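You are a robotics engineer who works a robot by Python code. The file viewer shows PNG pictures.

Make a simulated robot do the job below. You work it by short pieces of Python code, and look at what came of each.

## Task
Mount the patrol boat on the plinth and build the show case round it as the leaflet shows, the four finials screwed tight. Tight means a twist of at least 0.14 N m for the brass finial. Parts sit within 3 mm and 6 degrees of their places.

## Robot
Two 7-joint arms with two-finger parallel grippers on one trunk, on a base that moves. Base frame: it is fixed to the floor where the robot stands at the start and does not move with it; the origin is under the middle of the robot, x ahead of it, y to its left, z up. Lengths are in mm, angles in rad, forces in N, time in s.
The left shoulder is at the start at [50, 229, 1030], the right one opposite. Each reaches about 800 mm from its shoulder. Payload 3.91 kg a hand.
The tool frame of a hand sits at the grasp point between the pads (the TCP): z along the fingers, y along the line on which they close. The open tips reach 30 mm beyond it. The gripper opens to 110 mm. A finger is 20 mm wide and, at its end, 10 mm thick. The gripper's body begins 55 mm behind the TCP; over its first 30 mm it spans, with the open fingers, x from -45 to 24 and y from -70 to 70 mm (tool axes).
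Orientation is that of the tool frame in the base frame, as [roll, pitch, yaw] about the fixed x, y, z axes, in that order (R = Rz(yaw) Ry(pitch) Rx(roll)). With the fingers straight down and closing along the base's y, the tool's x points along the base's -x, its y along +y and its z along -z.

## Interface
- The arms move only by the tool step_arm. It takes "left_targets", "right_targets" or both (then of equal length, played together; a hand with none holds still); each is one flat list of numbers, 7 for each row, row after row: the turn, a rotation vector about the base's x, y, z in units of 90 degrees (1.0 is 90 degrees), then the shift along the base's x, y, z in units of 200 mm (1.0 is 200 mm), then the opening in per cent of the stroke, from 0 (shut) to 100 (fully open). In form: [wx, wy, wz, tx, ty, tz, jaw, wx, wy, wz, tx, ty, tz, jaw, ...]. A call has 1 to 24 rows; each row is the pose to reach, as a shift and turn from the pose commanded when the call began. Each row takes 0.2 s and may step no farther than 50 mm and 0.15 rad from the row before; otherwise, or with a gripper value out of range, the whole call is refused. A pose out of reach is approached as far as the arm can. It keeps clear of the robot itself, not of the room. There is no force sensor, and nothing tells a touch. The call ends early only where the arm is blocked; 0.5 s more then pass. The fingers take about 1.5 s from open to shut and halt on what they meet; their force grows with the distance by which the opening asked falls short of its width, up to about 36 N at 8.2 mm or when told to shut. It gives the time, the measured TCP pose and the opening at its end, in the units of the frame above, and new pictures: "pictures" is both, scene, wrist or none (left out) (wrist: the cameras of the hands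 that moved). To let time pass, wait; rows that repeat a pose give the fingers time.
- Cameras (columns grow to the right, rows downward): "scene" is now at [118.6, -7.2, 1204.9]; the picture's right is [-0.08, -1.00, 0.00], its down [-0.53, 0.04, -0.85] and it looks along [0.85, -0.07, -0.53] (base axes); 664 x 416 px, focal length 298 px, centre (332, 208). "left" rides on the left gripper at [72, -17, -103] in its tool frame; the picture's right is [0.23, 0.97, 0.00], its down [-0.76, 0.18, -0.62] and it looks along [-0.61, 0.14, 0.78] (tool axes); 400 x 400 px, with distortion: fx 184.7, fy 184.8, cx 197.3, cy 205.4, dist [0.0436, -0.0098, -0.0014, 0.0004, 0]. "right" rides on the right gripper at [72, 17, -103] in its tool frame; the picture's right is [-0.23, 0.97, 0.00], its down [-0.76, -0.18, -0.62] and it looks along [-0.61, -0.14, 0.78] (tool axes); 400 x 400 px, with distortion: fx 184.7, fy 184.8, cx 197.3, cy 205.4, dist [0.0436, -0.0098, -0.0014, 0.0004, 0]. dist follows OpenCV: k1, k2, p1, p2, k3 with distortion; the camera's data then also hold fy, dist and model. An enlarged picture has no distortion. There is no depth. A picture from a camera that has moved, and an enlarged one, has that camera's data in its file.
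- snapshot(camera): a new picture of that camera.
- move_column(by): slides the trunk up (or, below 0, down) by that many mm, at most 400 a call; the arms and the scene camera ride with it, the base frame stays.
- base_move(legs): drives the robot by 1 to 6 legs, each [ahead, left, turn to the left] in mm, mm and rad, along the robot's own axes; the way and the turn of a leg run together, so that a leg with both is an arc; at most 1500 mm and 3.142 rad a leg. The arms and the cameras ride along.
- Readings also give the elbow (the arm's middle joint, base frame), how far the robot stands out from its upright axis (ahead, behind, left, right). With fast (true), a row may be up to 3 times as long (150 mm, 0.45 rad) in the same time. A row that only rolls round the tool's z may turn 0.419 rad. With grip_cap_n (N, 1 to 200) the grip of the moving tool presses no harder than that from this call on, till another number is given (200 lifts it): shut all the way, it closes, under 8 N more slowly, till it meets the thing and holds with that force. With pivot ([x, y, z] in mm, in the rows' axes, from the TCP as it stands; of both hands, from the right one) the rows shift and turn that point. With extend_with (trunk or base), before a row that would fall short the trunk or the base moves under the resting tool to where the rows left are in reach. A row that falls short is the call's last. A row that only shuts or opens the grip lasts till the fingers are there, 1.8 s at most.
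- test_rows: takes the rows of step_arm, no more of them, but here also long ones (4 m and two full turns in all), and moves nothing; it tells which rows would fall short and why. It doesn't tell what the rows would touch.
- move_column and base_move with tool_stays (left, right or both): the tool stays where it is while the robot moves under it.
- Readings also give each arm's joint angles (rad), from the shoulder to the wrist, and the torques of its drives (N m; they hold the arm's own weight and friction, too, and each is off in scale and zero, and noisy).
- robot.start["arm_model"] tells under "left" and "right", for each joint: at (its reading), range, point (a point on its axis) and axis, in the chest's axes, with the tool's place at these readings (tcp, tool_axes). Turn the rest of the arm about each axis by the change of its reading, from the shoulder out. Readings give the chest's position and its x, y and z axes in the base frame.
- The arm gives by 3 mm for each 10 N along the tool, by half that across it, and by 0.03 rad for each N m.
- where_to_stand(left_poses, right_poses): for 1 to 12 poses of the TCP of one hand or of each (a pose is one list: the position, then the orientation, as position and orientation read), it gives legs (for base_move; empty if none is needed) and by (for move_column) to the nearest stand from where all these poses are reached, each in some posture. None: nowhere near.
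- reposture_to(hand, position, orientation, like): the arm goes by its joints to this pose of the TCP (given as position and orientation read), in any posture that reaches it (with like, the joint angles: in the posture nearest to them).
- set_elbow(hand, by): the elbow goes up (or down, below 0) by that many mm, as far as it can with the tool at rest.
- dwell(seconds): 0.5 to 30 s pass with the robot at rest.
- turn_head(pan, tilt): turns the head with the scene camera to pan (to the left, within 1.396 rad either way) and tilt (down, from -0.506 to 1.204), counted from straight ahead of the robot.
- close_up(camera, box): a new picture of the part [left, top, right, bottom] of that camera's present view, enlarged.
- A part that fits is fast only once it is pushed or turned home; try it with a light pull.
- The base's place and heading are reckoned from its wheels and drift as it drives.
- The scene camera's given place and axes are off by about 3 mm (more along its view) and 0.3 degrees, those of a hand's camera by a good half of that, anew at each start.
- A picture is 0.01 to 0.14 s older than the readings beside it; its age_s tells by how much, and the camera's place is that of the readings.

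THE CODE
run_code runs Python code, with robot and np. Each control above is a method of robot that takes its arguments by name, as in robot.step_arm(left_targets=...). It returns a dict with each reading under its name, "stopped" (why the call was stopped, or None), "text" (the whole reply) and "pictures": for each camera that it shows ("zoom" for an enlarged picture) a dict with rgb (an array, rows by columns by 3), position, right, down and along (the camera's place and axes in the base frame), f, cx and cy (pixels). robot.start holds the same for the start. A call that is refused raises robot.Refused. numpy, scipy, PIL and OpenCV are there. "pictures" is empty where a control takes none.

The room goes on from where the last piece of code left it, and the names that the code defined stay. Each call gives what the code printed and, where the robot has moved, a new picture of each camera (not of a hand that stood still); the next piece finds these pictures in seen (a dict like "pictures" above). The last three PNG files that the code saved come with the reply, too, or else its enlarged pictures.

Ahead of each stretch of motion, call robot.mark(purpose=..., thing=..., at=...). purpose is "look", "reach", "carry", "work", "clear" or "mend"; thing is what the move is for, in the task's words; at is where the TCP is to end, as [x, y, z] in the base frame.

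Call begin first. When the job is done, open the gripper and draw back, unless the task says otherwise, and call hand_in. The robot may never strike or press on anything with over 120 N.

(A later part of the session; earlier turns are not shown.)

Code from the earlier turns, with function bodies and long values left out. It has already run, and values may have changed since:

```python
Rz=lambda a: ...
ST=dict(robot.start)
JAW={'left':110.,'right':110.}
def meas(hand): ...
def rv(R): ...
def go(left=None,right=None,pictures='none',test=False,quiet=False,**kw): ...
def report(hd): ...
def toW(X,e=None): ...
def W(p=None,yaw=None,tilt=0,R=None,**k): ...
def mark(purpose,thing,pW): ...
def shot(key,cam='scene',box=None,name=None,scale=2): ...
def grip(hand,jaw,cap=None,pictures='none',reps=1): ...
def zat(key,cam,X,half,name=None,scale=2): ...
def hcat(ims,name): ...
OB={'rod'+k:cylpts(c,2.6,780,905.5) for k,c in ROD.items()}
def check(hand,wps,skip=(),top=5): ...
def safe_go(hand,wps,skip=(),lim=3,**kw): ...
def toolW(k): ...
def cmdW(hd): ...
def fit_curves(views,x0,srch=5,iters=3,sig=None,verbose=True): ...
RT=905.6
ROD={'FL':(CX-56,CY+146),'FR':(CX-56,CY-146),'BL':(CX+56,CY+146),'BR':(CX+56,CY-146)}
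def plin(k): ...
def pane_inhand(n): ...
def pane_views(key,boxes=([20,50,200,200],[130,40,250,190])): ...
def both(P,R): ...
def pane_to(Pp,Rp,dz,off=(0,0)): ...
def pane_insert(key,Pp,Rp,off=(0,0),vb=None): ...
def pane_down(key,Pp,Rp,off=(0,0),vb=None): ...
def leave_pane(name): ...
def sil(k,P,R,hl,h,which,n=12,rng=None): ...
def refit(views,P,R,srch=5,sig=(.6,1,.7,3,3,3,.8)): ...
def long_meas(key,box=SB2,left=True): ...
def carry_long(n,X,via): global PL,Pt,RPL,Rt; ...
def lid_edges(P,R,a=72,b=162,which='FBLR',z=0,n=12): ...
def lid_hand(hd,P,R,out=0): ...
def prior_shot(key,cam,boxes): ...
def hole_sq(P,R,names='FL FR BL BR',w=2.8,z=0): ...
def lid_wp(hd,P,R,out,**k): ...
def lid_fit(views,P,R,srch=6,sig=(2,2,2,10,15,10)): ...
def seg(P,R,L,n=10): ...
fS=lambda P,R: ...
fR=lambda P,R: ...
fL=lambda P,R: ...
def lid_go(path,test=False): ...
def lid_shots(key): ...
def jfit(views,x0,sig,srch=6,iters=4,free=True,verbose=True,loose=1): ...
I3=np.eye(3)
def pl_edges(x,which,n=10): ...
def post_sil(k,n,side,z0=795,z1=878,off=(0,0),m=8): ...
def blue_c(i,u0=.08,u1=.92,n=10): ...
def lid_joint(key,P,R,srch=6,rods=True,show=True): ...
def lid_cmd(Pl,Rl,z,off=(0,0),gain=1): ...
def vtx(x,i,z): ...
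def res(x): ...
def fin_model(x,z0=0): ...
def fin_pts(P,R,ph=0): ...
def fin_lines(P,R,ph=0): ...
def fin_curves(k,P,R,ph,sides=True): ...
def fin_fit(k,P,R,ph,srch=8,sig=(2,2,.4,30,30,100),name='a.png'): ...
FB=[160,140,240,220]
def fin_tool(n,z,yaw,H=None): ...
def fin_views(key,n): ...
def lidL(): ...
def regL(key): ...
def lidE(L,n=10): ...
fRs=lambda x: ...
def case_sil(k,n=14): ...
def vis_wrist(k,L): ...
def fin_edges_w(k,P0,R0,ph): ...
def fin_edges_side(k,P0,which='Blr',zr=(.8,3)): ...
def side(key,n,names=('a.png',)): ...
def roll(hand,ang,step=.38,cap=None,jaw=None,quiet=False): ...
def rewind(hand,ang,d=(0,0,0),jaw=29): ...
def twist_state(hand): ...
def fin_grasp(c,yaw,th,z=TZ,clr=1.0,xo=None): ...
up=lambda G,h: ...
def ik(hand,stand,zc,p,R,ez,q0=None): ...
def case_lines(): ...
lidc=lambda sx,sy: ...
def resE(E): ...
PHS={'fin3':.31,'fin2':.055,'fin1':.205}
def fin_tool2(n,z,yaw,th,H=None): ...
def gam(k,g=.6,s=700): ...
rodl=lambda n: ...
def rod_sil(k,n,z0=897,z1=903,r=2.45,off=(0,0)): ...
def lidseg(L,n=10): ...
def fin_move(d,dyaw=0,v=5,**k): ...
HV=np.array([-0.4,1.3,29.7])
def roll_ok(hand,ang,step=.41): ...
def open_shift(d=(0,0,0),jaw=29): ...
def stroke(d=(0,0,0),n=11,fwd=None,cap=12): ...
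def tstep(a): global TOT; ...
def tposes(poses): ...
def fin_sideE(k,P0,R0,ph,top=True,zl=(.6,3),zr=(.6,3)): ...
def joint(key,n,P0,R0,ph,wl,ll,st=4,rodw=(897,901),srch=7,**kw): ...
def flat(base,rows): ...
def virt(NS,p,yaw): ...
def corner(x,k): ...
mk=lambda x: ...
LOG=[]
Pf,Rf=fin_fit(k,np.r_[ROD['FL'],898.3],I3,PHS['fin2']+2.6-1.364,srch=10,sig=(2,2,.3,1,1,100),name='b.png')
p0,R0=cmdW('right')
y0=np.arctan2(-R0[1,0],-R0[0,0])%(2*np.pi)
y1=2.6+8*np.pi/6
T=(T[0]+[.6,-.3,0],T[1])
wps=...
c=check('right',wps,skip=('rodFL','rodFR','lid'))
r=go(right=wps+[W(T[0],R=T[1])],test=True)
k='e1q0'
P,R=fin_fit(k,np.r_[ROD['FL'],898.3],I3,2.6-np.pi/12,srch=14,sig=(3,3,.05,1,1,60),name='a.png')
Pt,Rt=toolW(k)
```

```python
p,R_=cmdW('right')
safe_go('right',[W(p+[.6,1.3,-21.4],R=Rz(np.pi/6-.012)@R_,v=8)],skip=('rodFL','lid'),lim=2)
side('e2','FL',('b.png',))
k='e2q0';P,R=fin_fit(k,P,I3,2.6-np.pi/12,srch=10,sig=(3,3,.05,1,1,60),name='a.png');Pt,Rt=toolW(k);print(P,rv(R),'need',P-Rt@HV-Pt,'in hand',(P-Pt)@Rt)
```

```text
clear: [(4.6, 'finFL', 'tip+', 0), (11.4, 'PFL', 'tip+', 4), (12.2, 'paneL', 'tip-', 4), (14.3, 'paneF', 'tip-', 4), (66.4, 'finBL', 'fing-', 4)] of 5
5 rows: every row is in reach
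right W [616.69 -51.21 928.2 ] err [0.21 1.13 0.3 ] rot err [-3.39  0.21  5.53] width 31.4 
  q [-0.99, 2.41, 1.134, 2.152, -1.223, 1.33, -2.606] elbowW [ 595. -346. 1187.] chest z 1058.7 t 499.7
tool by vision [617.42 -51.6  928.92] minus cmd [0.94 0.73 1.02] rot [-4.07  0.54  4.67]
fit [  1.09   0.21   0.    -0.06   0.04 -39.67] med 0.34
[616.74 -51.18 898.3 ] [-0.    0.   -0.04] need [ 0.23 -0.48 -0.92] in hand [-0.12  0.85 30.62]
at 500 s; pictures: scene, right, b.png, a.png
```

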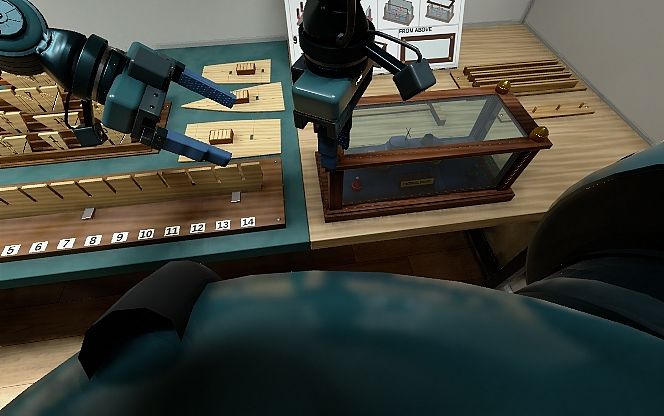

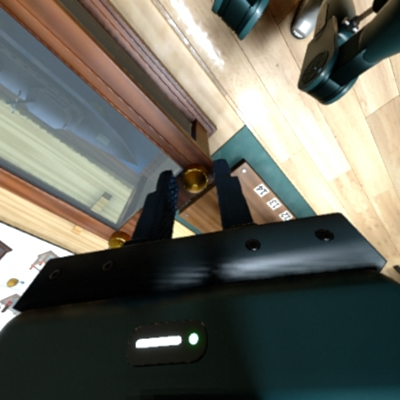

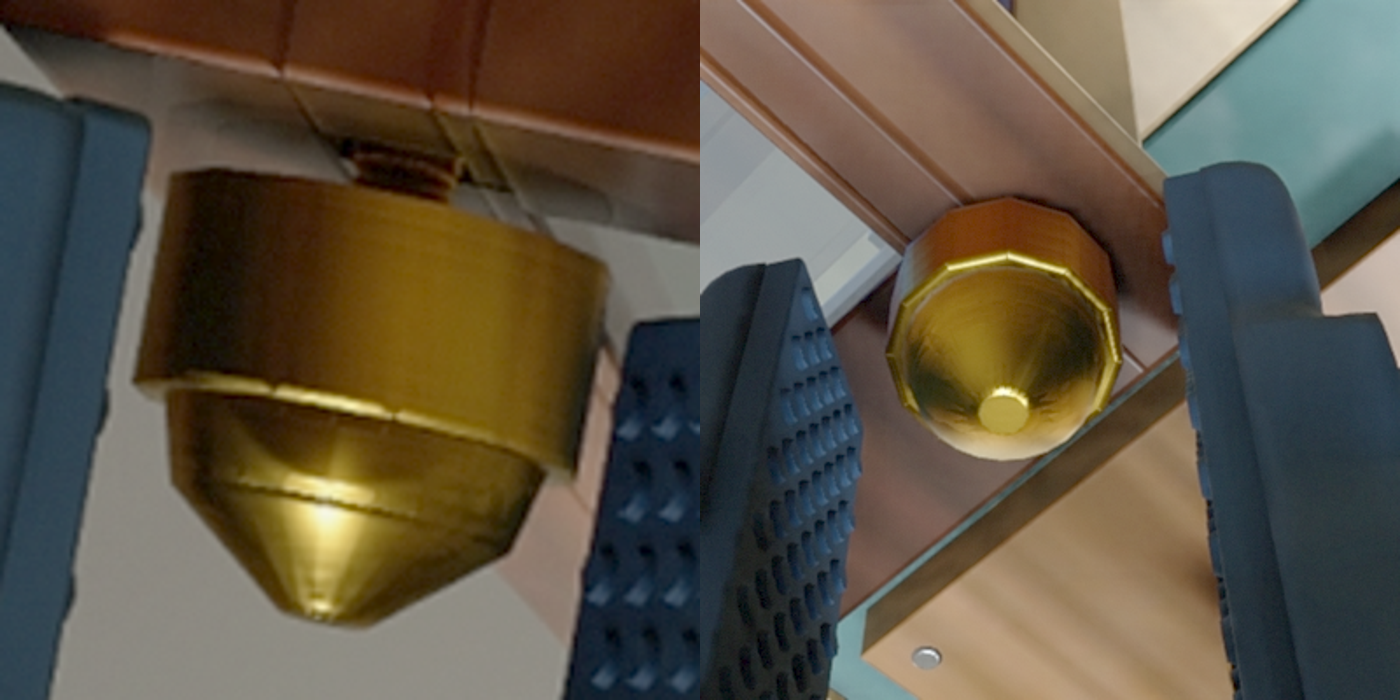

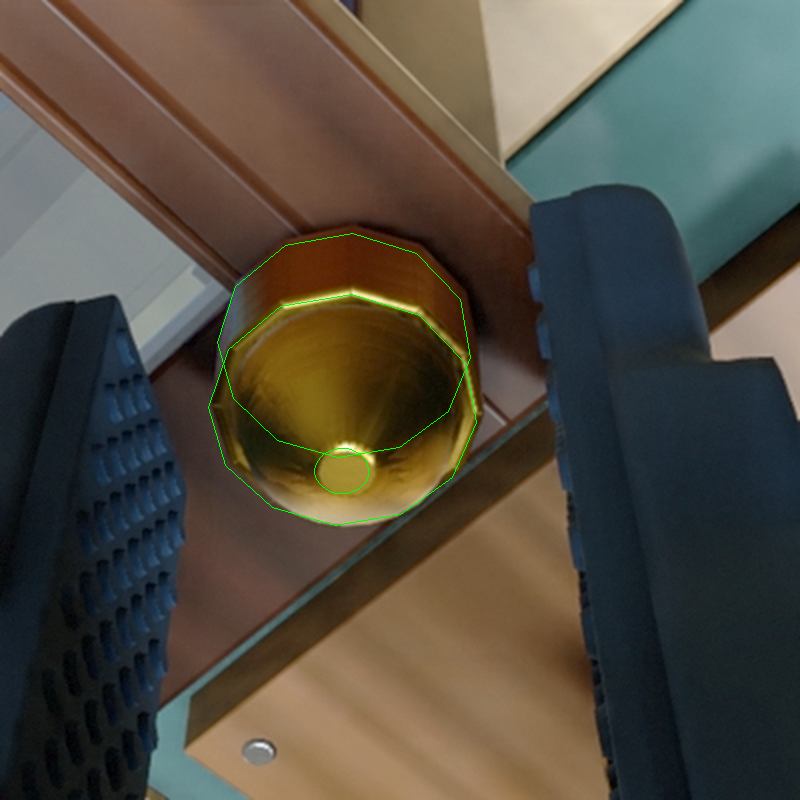

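```python
mark('work','finial',cmdW('right')[0])
grip('right',0,cap=12);assert roll_ok('right',10*np.pi/6+.25)
roll('right',10*np.pi/6+.25,cap=12);twist_state('right');TOT=10*np.pi/6+.25
side('e3','FL',('b.png',))
z=toW(meas('right')[0])[2];print('z',z);assert ST['right_joint torques'][6]<.25
TOT+=stroke([0,0,max(0,926.6-z)]);print(TOT);side('e4','FL')
```

```text
right W [616.5  -51.15 928.  ] err [0.02 1.18 0.1 ] rot err [-2.24  2.08 -2.47] width 19.9 
  q [-0.99, 2.41, 1.133, 2.154, -1.223, 1.328, -2.599] elbowW [ 595. -346. 1187.] chest z 1058.7 t 500.8
right W [615.27 -52.44 927.8 ] err [-1.21 -0.11 -0.1 ] rot err [ 4.75 -2.52 -0.68] width 19.9 
  q [-0.738, 2.534, 0.841, 2.159, -1.068, 1.101, 2.782] elbowW [ 565. -323. 1244.] chest z 1058.0 t 504.4
  q7 2.782 tau7 0.04
  lag mrad -0.7 tau7 0.04 width 19.9 q7 2.782
tool by vision [616.05 -51.81 927.59] minus cmd [-0.43  0.53 -0.31] rot [ 3.93 -2.2  -0.99]
z 927.8
  q7 -2.868 tau7 0.14
right W [614.58 -51.61 928.4 ] err [-1.9   0.72  0.5 ] rot err [-0.25  2.77  4.93] width 19.9 
  q [-1.03, 2.393, 1.175, 2.155, -1.243, 1.354, -2.869] elbowW [ 597. -348. 1176.] chest z 1058.9 t 509.3
right W [615.23 -53.27 929.  ] err [-1.25 -0.94  1.1 ] rot err [-3.29  0.83 -4.67] width 20.1 
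  q [-0.764, 2.522, 0.873, 2.155, -1.086, 1.133, 2.803] elbowW [ 568. -323. 1237.] chest z 1058.5 t 513.2
  q7 2.803 tau7 0.11
  lag mrad -4.7 tau7 0.11 width 20.1 q7 2.803
11.245574287564276
tool by vision [616.1  -52.44 927.75] minus cmd [-0.38 -0.1  -0.15] rot [-3.86  0.92 -6.69]
at 513 s; pictures: scene, right, b.png, a.png
```

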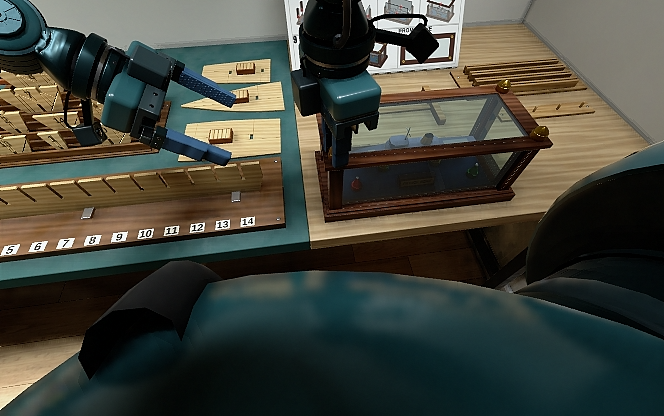

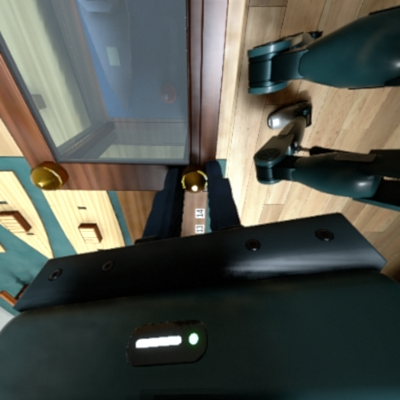

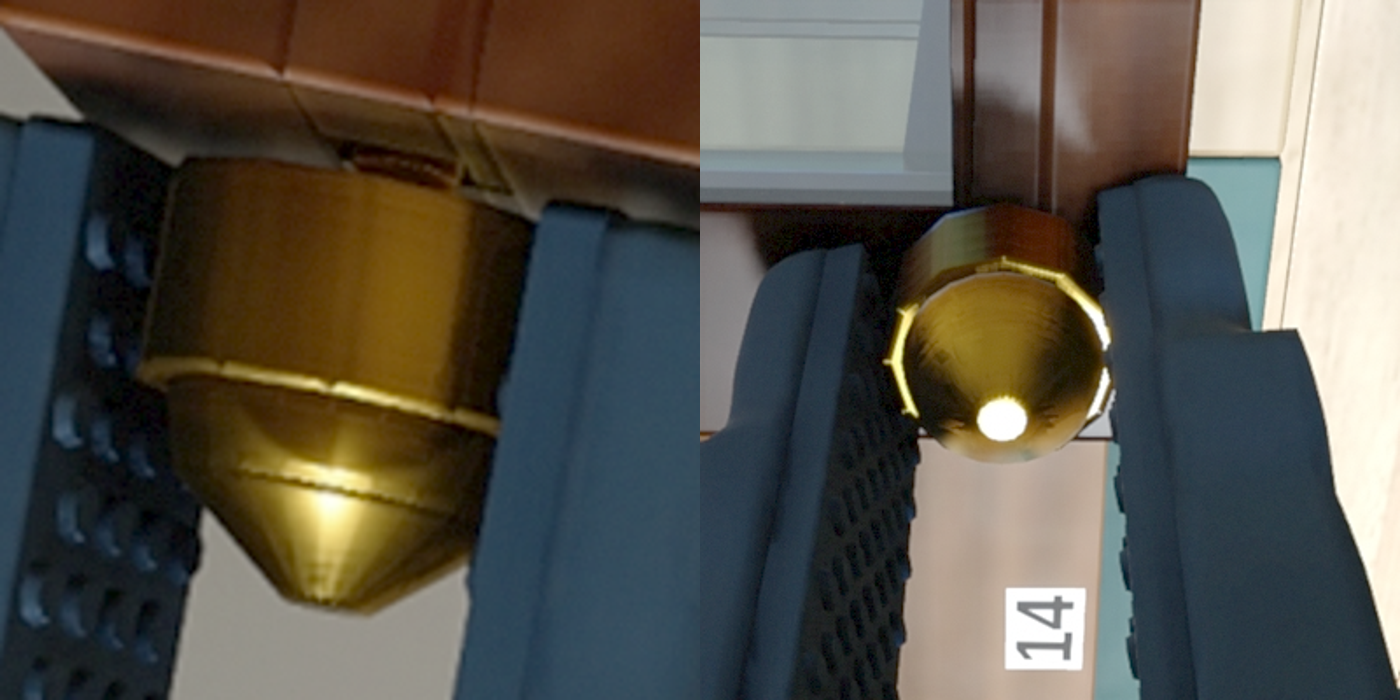

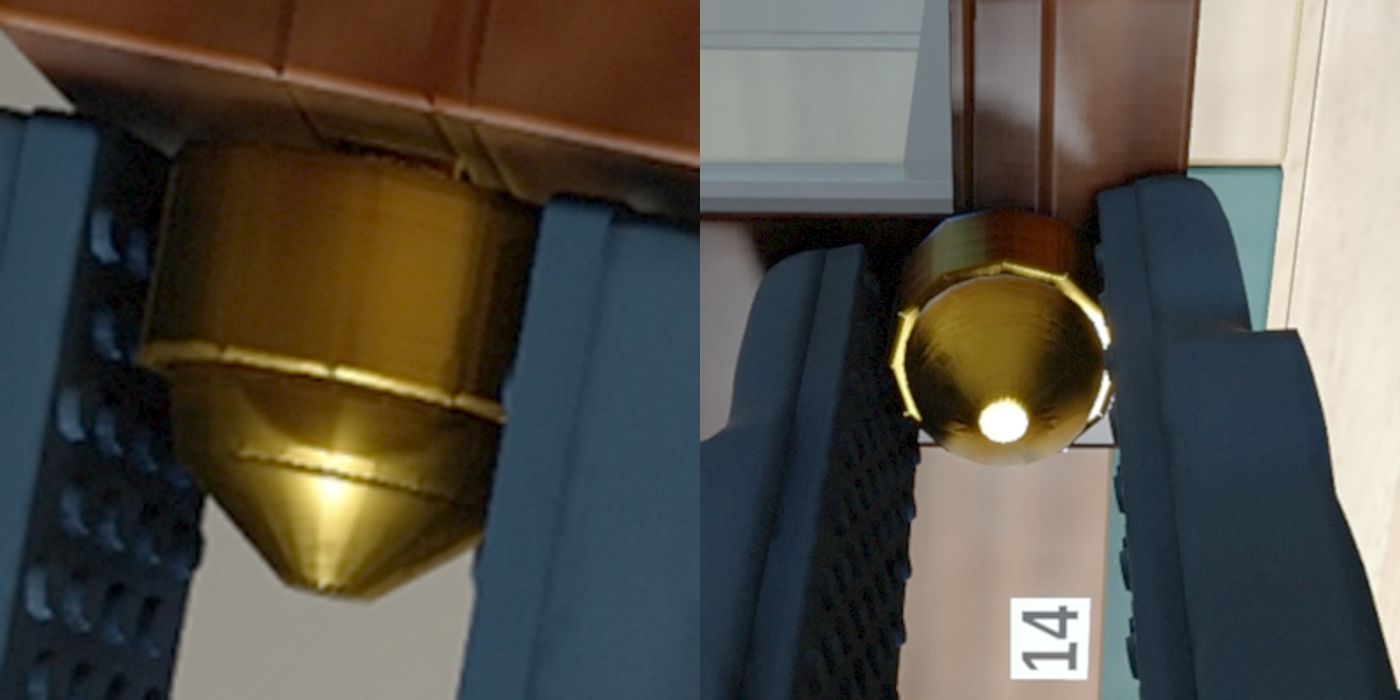

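```python
TOT+=stroke([0,0,-.5]);side('e5','FL',('b.png',))
z=toW(meas('right')[0])[2];print('z',z);assert ST['right_joint torques'][6]<.25
TOT+=stroke([0,0,max(0,926.2-z)]);print(TOT);side('e6','FL')
```

```text
q7 -2.88 tau7 0.16
right W [615.32 -53.3  929.3 ] err [-1.16 -0.97  1.9 ] rot err [2.64 1.94 0.93] width 19.9 
  q [-0.984, 2.405, 1.131, 2.155, -1.22, 1.325, -2.878] elbowW [ 596. -344. 1183.] chest z 1057.4 t 518.8
right W [615.48 -53.45 928.8 ] err [-1.   -1.12  1.4 ] rot err [4.94 4.95 6.34] width 19.9 
  q [-0.763, 2.519, 0.866, 2.155, -1.082, 1.124, 2.782] elbowW [ 569. -324. 1240.] chest z 1059.2 t 523.0
  q7 2.782 tau7 -0.01
  lag mrad 6.3 tau7 -0.01 width 19.9 q7 2.782
tool by vision [616.14 -52.76 927.84] minus cmd [-0.34 -0.43  0.44] rot [3.97 6.18 4.31]
z 928.8
  q7 -2.878 tau7 -0.03
right W [616.04 -52.99 928.9 ] err [-0.44 -0.66  1.5 ] rot err [-0.25  2.77  0.93] width 20.0 
  q [-0.983, 2.405, 1.127, 2.155, -1.22, 1.325, -2.88] elbowW [ 592. -343. 1185.] chest z 1057.6 t 528.7
right W [615.99 -53.5  929.2 ] err [-0.49 -1.17  1.8 ] rot err [-4.47 -2.75 -0.66] width 20.1 
  q [-0.764, 2.519, 0.871, 2.159, -1.093, 1.129, 2.8] elbowW [ 569. -322. 1240.] chest z 1057.4 t 532.5
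  q7 2.8 tau7 0.13
  lag mrad -0.7 tau7 0.13 width 20.1 q7 2.8
22.76474735072685
tool by vision [617.33 -53.11 928.18] minus cmd [ 0.85 -0.78  0.78] rot [-4.05 -4.   -1.48]
at 532 s; pictures: scene, b.png, a.png
```

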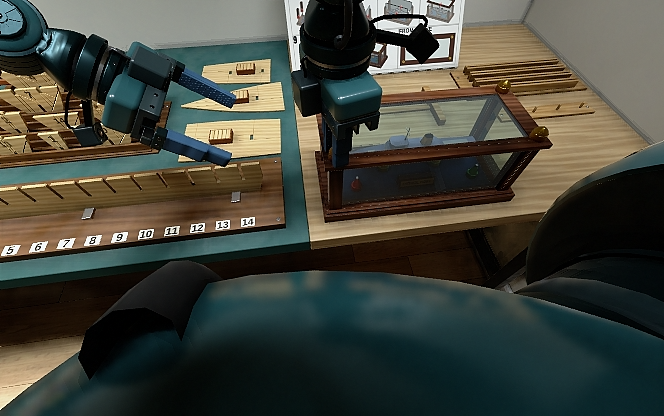

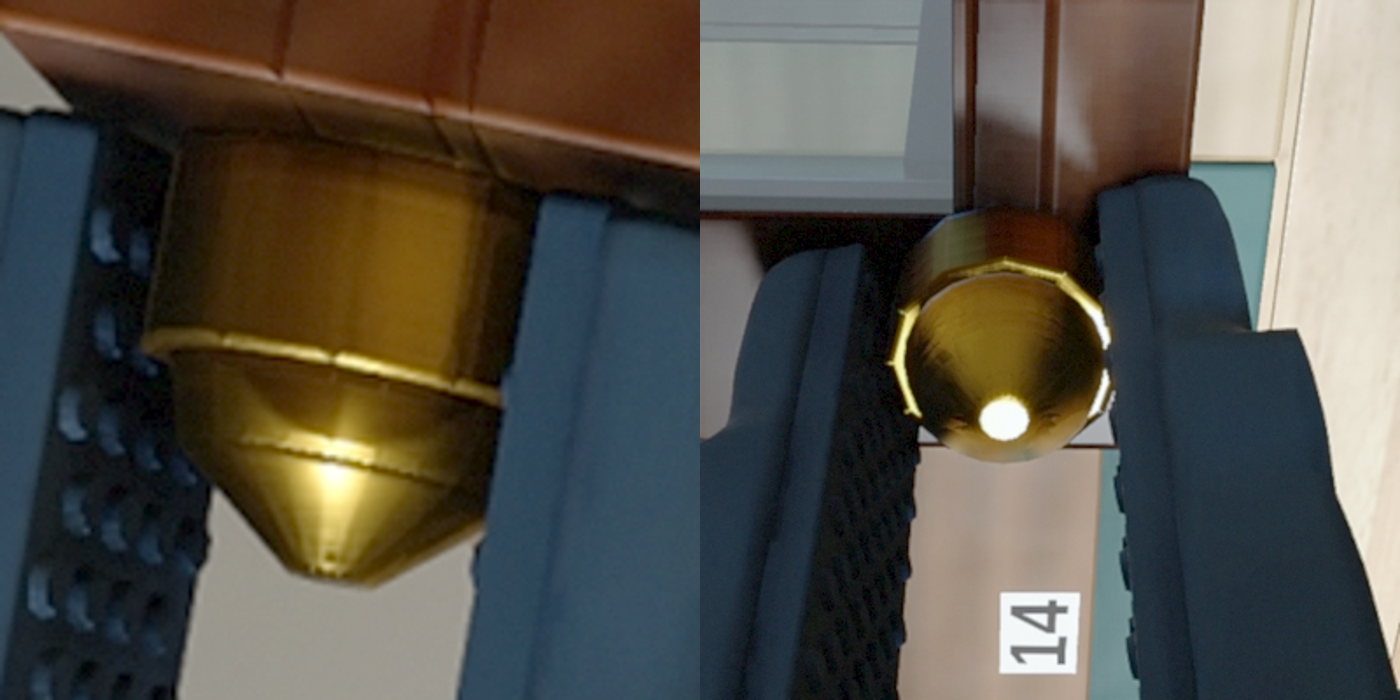

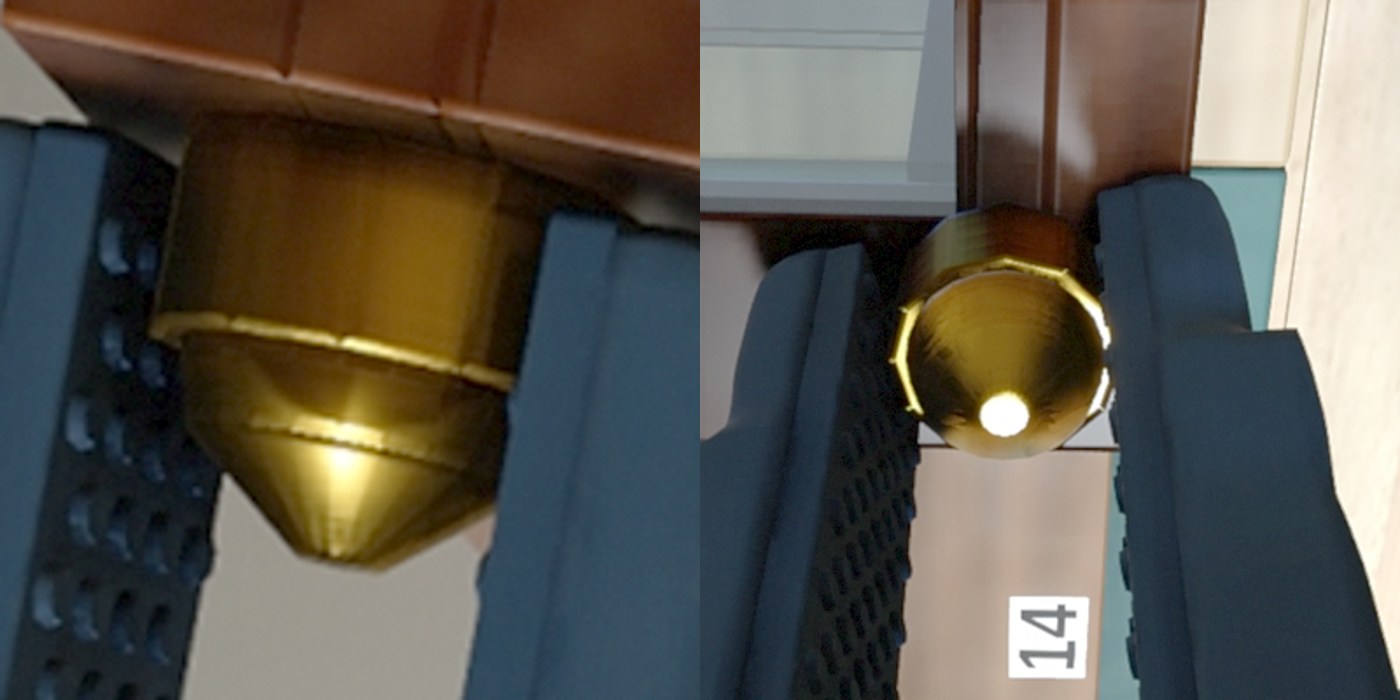

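```python
open_shift([0,0,-.9])
n=9;assert roll_ok('right',-n*np.pi/6);roll('right',-n*np.pi/6,step=.41,quiet=True)
grip('right',0,cap=200);twist_state('right')
LOG=[]
for a in (2.3,.8,.4,.3):
    e,t=tstep(a)
    if t>=.42: break
print(LOG);report('right')
side('e7','FL')
```

```text
q7 -1.84 tau7 0.11
right W [616.64 -52.76 926.9 ] err [ 0.16 -0.43  0.4 ] rot err [ 3.97 -1.07  2.13] width 19.6 
  q [-0.96, 2.417, 1.091, 2.157, -1.216, 1.293, -1.84] elbowW [ 586. -343. 1192.] chest z 1059.0 t 537.0
  lag mrad 2.1 tau7 0.06 width 19.6 q7 -1.84
  q7 0.408 tau7 0.1
  lag mrad -0.1 tau7 0.1 width 19.6 q7 0.408
  q7 1.208 tau7 0.25
  lag mrad 2.9 tau7 0.25 width 19.6 q7 1.208
  q7 1.606 tau7 0.34
  lag mrad 3.9 tau7 0.34 width 19.6 q7 1.606
  q7 1.911 tau7 0.28
  lag mrad 2.9 tau7 0.28 width 19.6 q7 1.911
[(25.06, np.float64(-0.1), 0.1, 19.6), (25.86, np.float64(2.9), 0.25, 19.6), (26.26, np.float64(3.9), 0.34, 19.6), (26.56, np.float64(2.9), 0.28, 19.6)]
right W [615.22 -52.95 926.9 ] err [-1.26 -0.62  0.4 ] rot err [-1.35 -1.59  2.94] width 19.6 
  q [-0.824, 2.485, 0.937, 2.157, -1.133, 1.182, 1.911] elbowW [ 577. -332. 1222.] chest z 1058.7 t 541.4
tool by vision [615.44 -51.28 926.92] minus cmd [-1.04  1.05  0.42] rot [-2.08 -1.36  2.  ]
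at 541 s; pictures: scene, right, a.png
```

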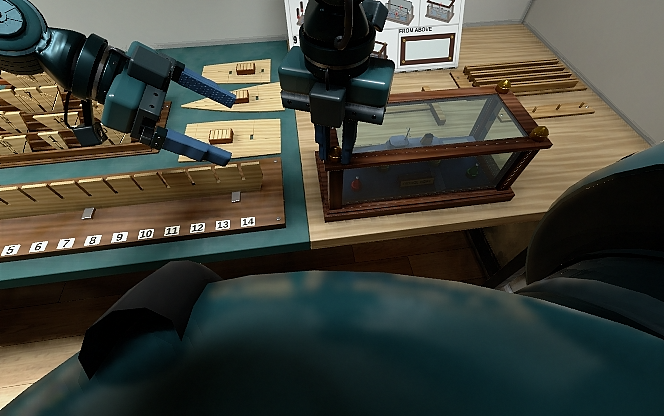

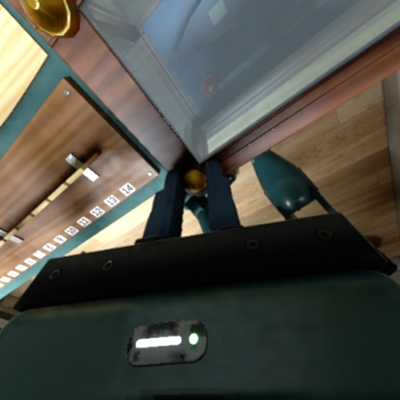

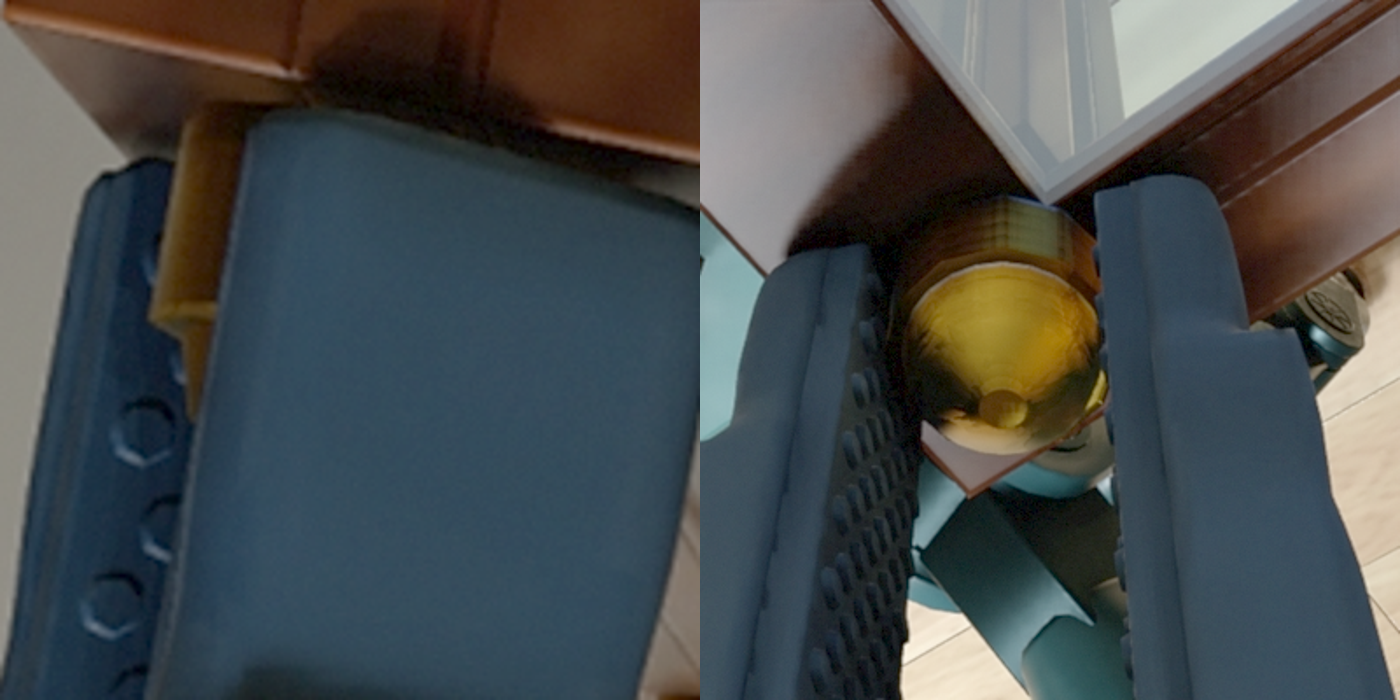

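```python
e,t=tstep(.3)
print(LOG);report('right');side('e8','FL')
```

```text
q7 2.194 tau7 0.33
  lag mrad 7.9 tau7 0.33 width 19.6 q7 2.194
[(25.06, np.float64(-0.1), 0.1, 19.6), (25.86, np.float64(2.9), 0.25, 19.6), (26.26, np.float64(3.9), 0.34, 19.6), (26.56, np.float64(2.9), 0.28, 19.6), (26.86, np.float64(7.9), 0.33, 19.6)]
right W [615.18 -52.73 926.8 ] err [-1.3 -0.4  0.3] rot err [-1.75 -1.13  7.94] width 19.6 
  q [-0.794, 2.503, 0.906, 2.157, -1.11, 1.157, 2.194] elbowW [ 572. -326. 1231.] chest z 1058.6 t 541.9
tool by vision [615.93 -51.69 927.24] minus cmd [-0.54  0.64  0.74] rot [-1.23 -0.82  6.87]
at 542 s; pictures: scene, right, a.png
```

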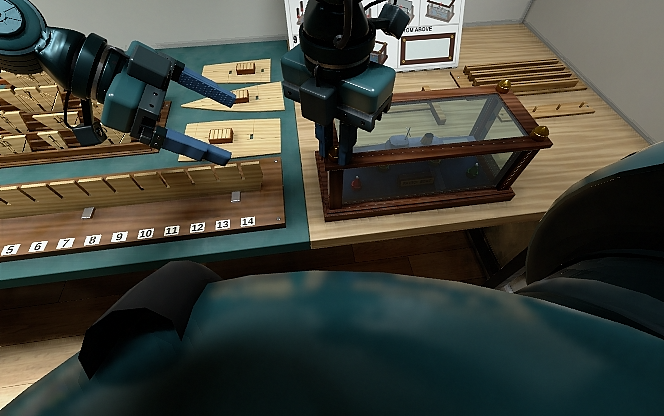

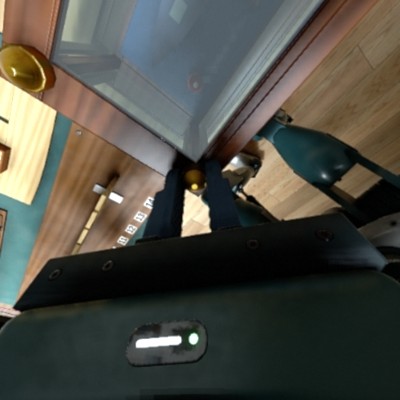

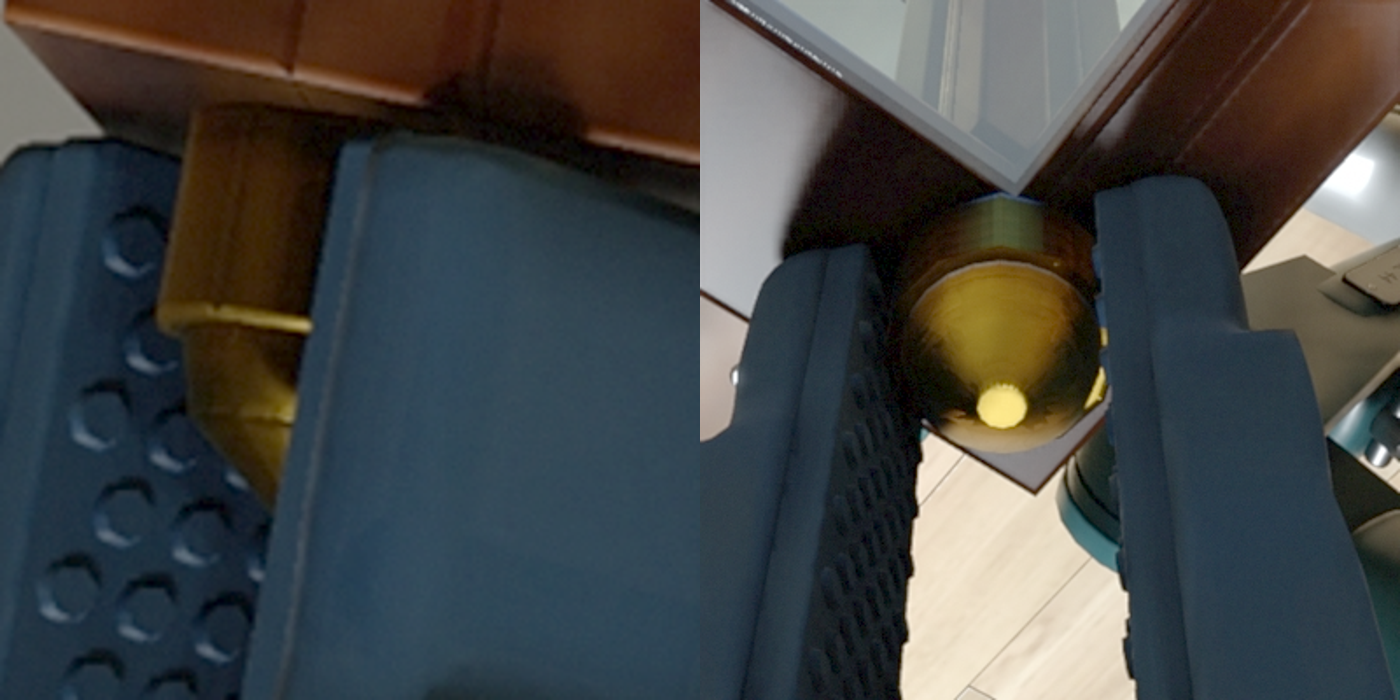

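```python
OB['finFL']=OB['finBR']+[-112,292,0]
p0,R0=cmdW('right');y0=np.arctan2(-R0[1,0],-R0[0,0]);print(y0)
JAW['right']=31;ok=None
for end,tl in (([590,-400,1030],.45),([610,-380,1020],.35),([620,-300,1030],.35),([620,-150,1040],.2)):
    wps=[W(p0+[0,0,45],v=22),W(end,yaw=y0-.8,tilt=tl,jaw=90)]
    c=check('right',wps,skip=('rodFL','lid'));r=go(right=wps,test=True)
    if 'every row' in r['text'] and c>2: ok=wps;break
JAW['right']=0;assert ok
mark('clear','finial',end);grip('right',31);go(right=ok)
shot('z0',name='a.png');zat('z1','scene',[671,-198,850],85,name='b.png');shot('zL0',cam='left',box=[135,60,265,200],name='c.png')
```

```text
2.4267902047863927
clear: [(4.5, 'finFL', 'tip-', 1), (13.8, 'PFL', 'tip-', 0), (14.8, 'paneF', 'tip+', 0), (15.0, 'paneL', 'tip-', 0), (72.7, 'finBL', 'fing-', 0)] of 12
12 rows: right hand would fall short: row 12 (row 12: joint 1, 6 at its end (1 is at the shoulder); short by 11.0 mm and 0.017 rad; another posture of the arm reaches the last pose; with extend_with the robot looks for a place from which the rows are in reach)
clear: [(4.7, 'finFL', 'tip-', 1), (14.0, 'PFL', 'tip-', 0), (15.0, 'paneF', 'tip+', 0), (15.2, 'paneL', 'tip-', 0), (72.7, 'finBL', 'fing-', 0)] of 11
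11 rows: every row is in reach
right W [615.35 -53.2  927.2 ] err [-1.13 -0.87  0.7 ] rot err [-3.27  0.19 -3.06] width 31.3 
  q [-0.791, 2.499, 0.904, 2.159, -1.11, 1.157, 2.201] elbowW [ 571. -329. 1232.] chest z 1058.6 t 542.5
right W [ 609.03 -380.15 1021.3 ] err [-0.97 -0.15  1.3 ] rot err [-0.25  4.31  3.52] width 90.5 
  q [-1.044, 1.318, 1.634, 1.915, -1.124, 2.014, 2.08] elbowW [ 375. -522. 1030.] chest z 1060.2 t 545.5
at 546 s; pictures: scene, right, a.png, b.png, c.png
```

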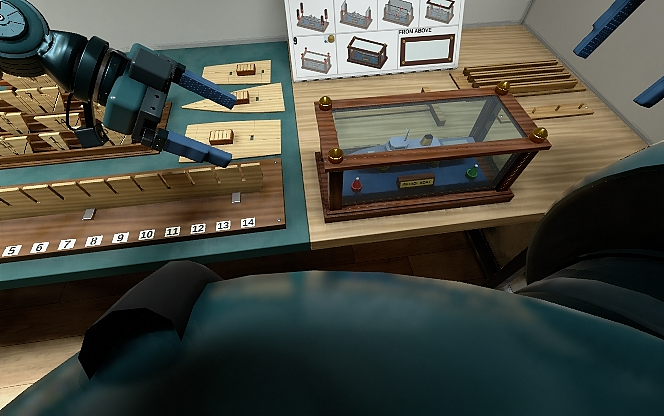

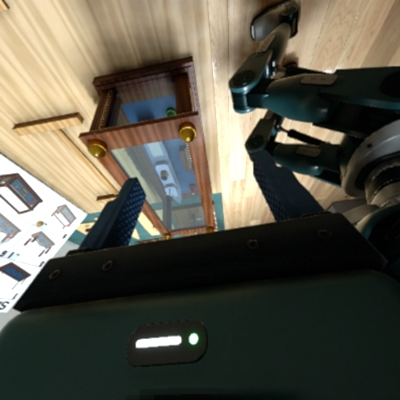

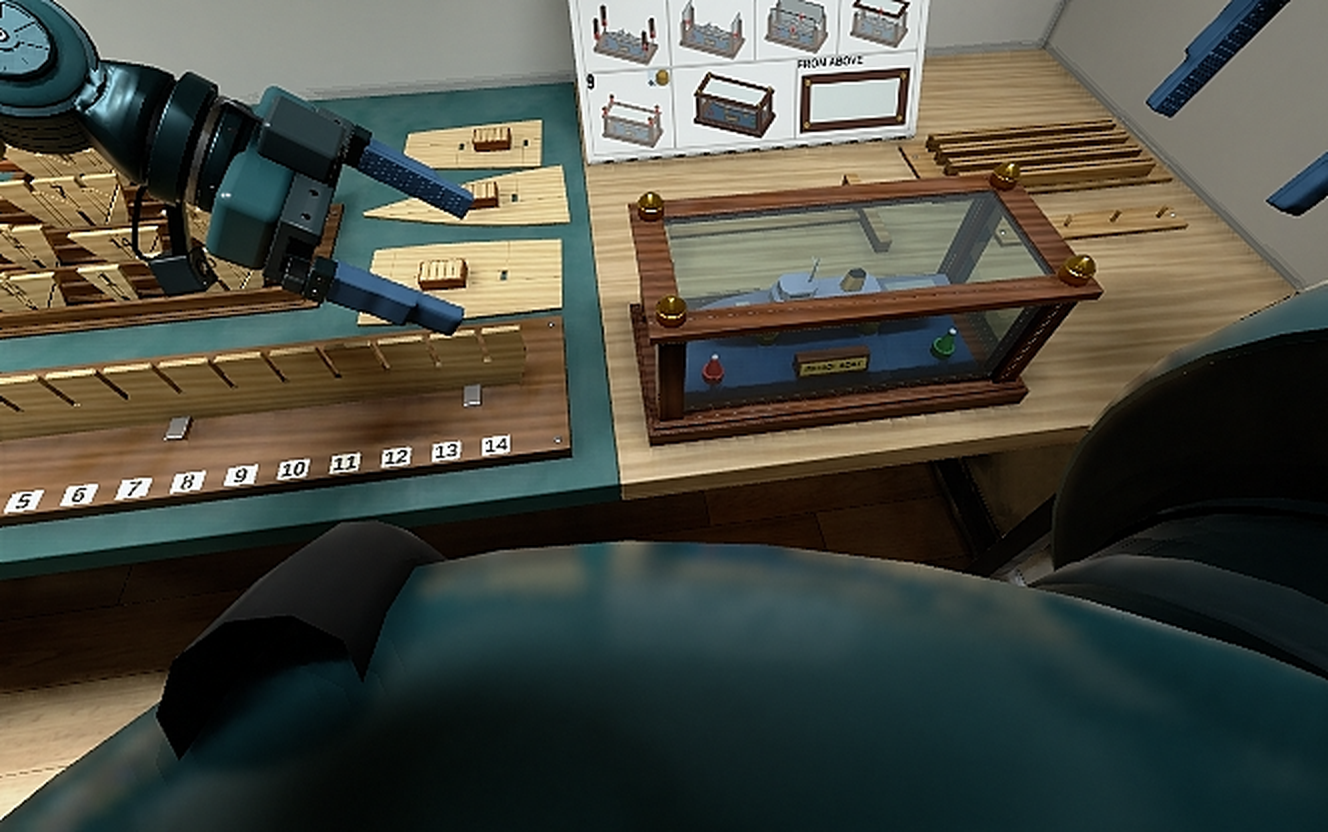

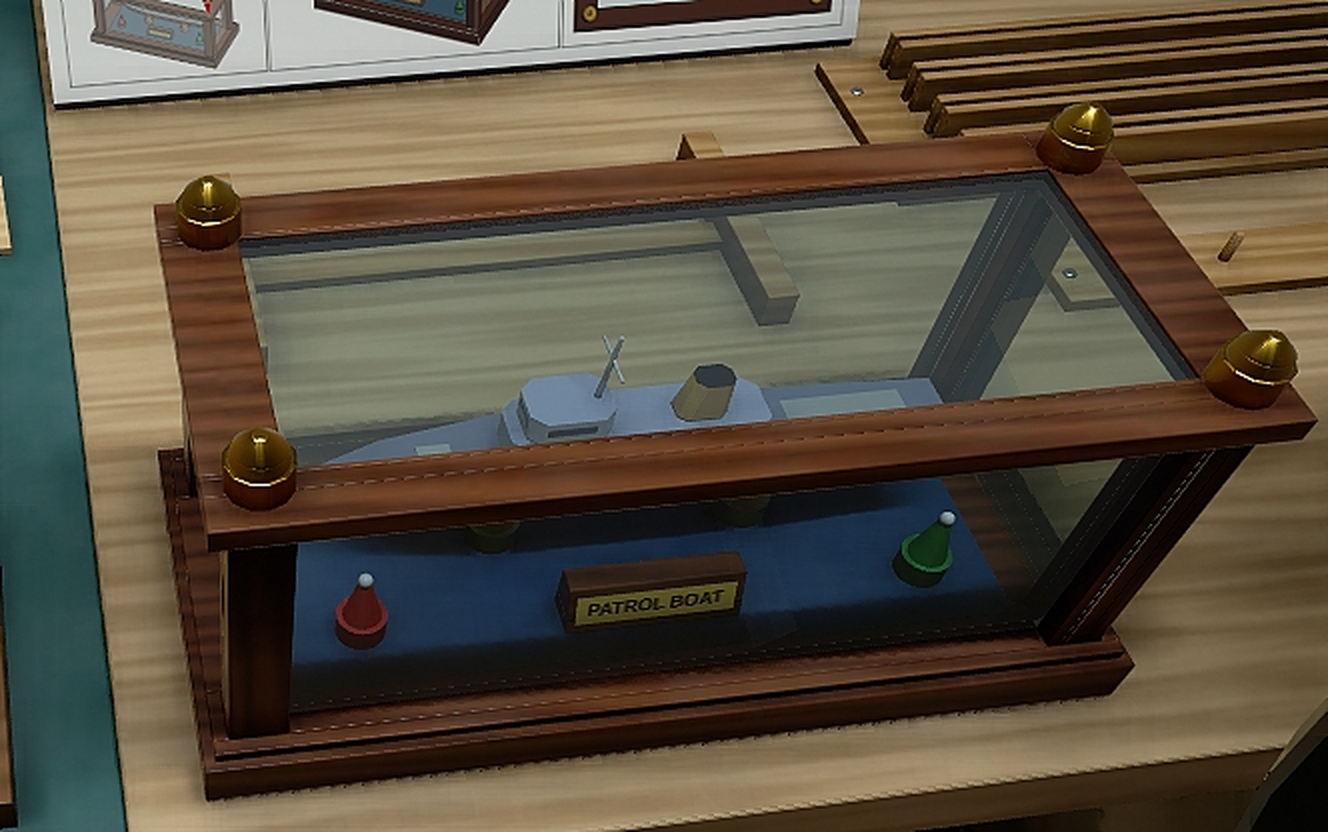

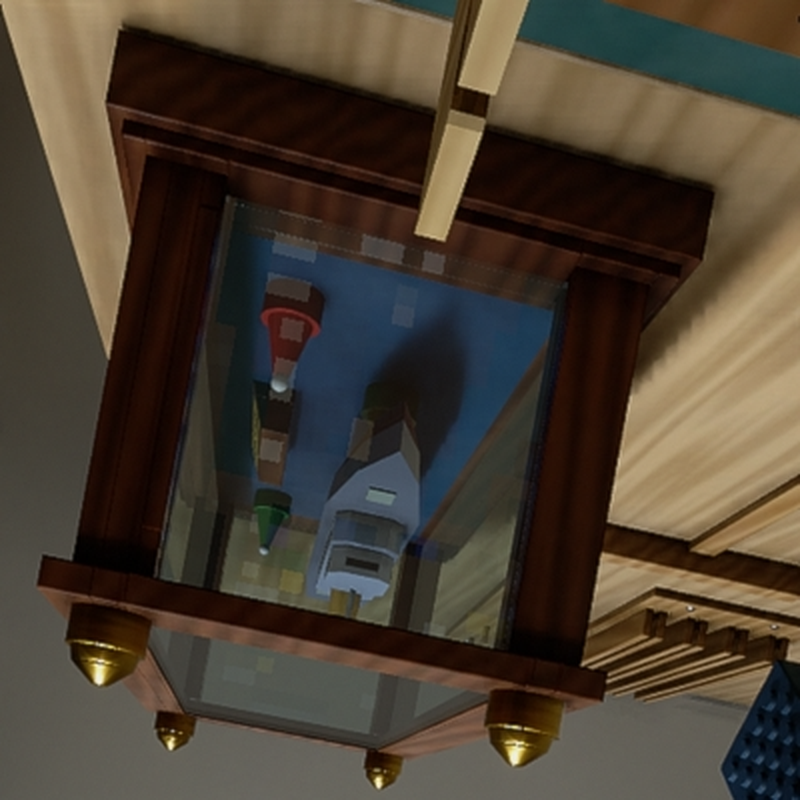

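```python
regL('z');ims=[]
for n in ('FL','BL','FR','BR'):
    k='z'+n;zat(k,'left',np.r_[ROD[n],904],12 if n[1]=='L' else 8)
    f=lambda x,n=n:[np.linspace(np.r_[ROD[n][0]-1.3+x[1],ROD[n][1],914.3+x[0]],np.r_[ROD[n][0]+1.3+x[1],ROD[n][1],914.3+x[0]],8)]
    x=fit_curves([(k,f)],np.zeros(2),srch=14,sig=(3,.01),verbose=False);print(n,'dome top z',round(914.3+x[0],1));ims.append(gam(k,.6,400))
hcat(ims,'a.png')
shot('zl',box=[285,0,470,90],name='b.png');shot('zr',cam='right',box=[70,45,230,205],name='c.png')
```

```text
jfit [0.] med px [0.23] g [[-0.83  0.16  0.65 -0.75 -0.65 -0.52]]
FL dome top z 914.4
BL dome top z 914.3
FR dome top z 914.7
BR dome top z 914.5
at 546 s; pictures: a.png, b.png, c.png
```

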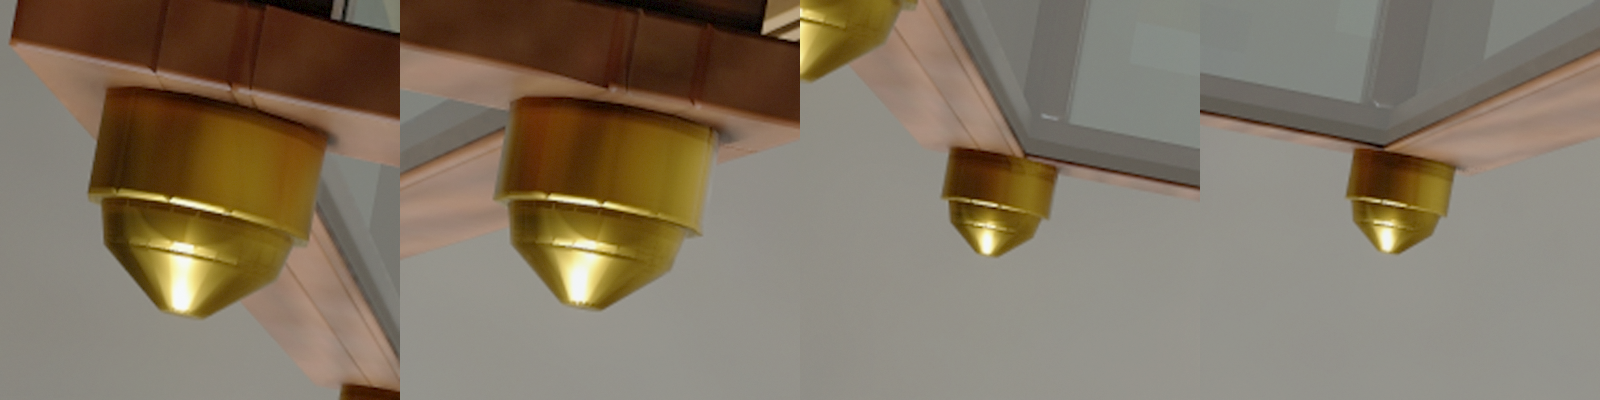

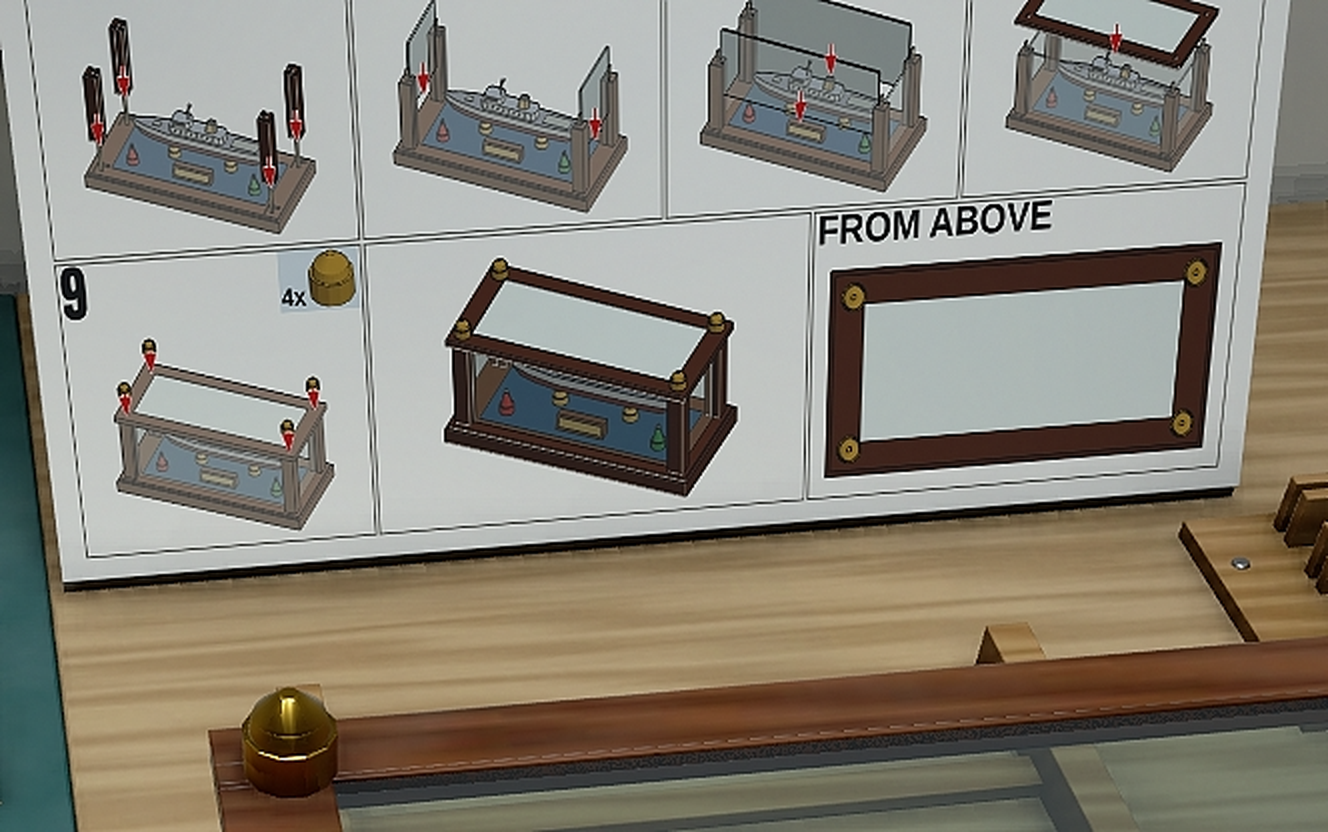

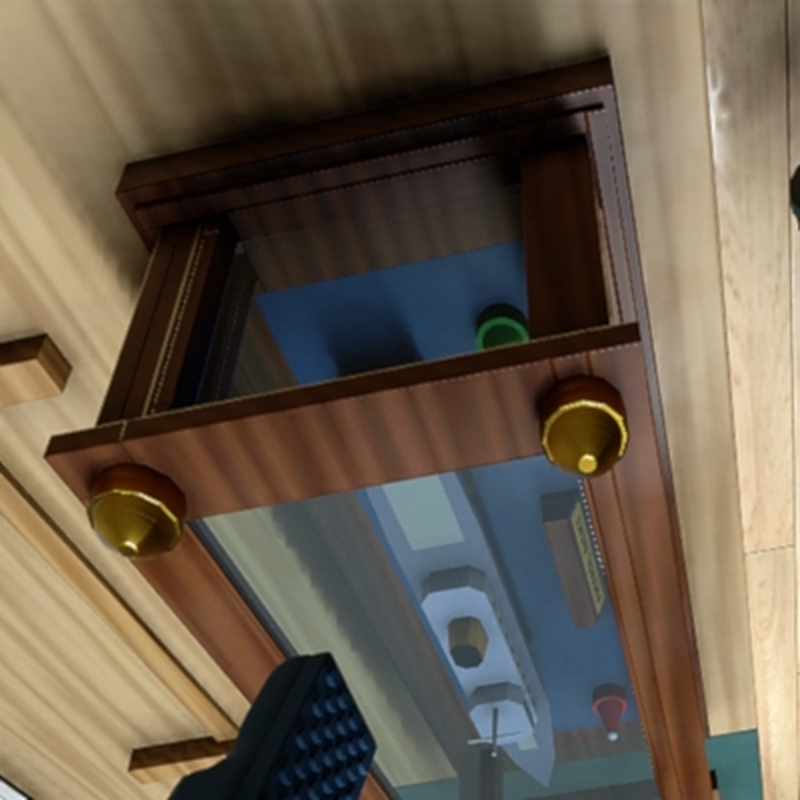

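Request:
hand_in()

```text
Handed in.
```

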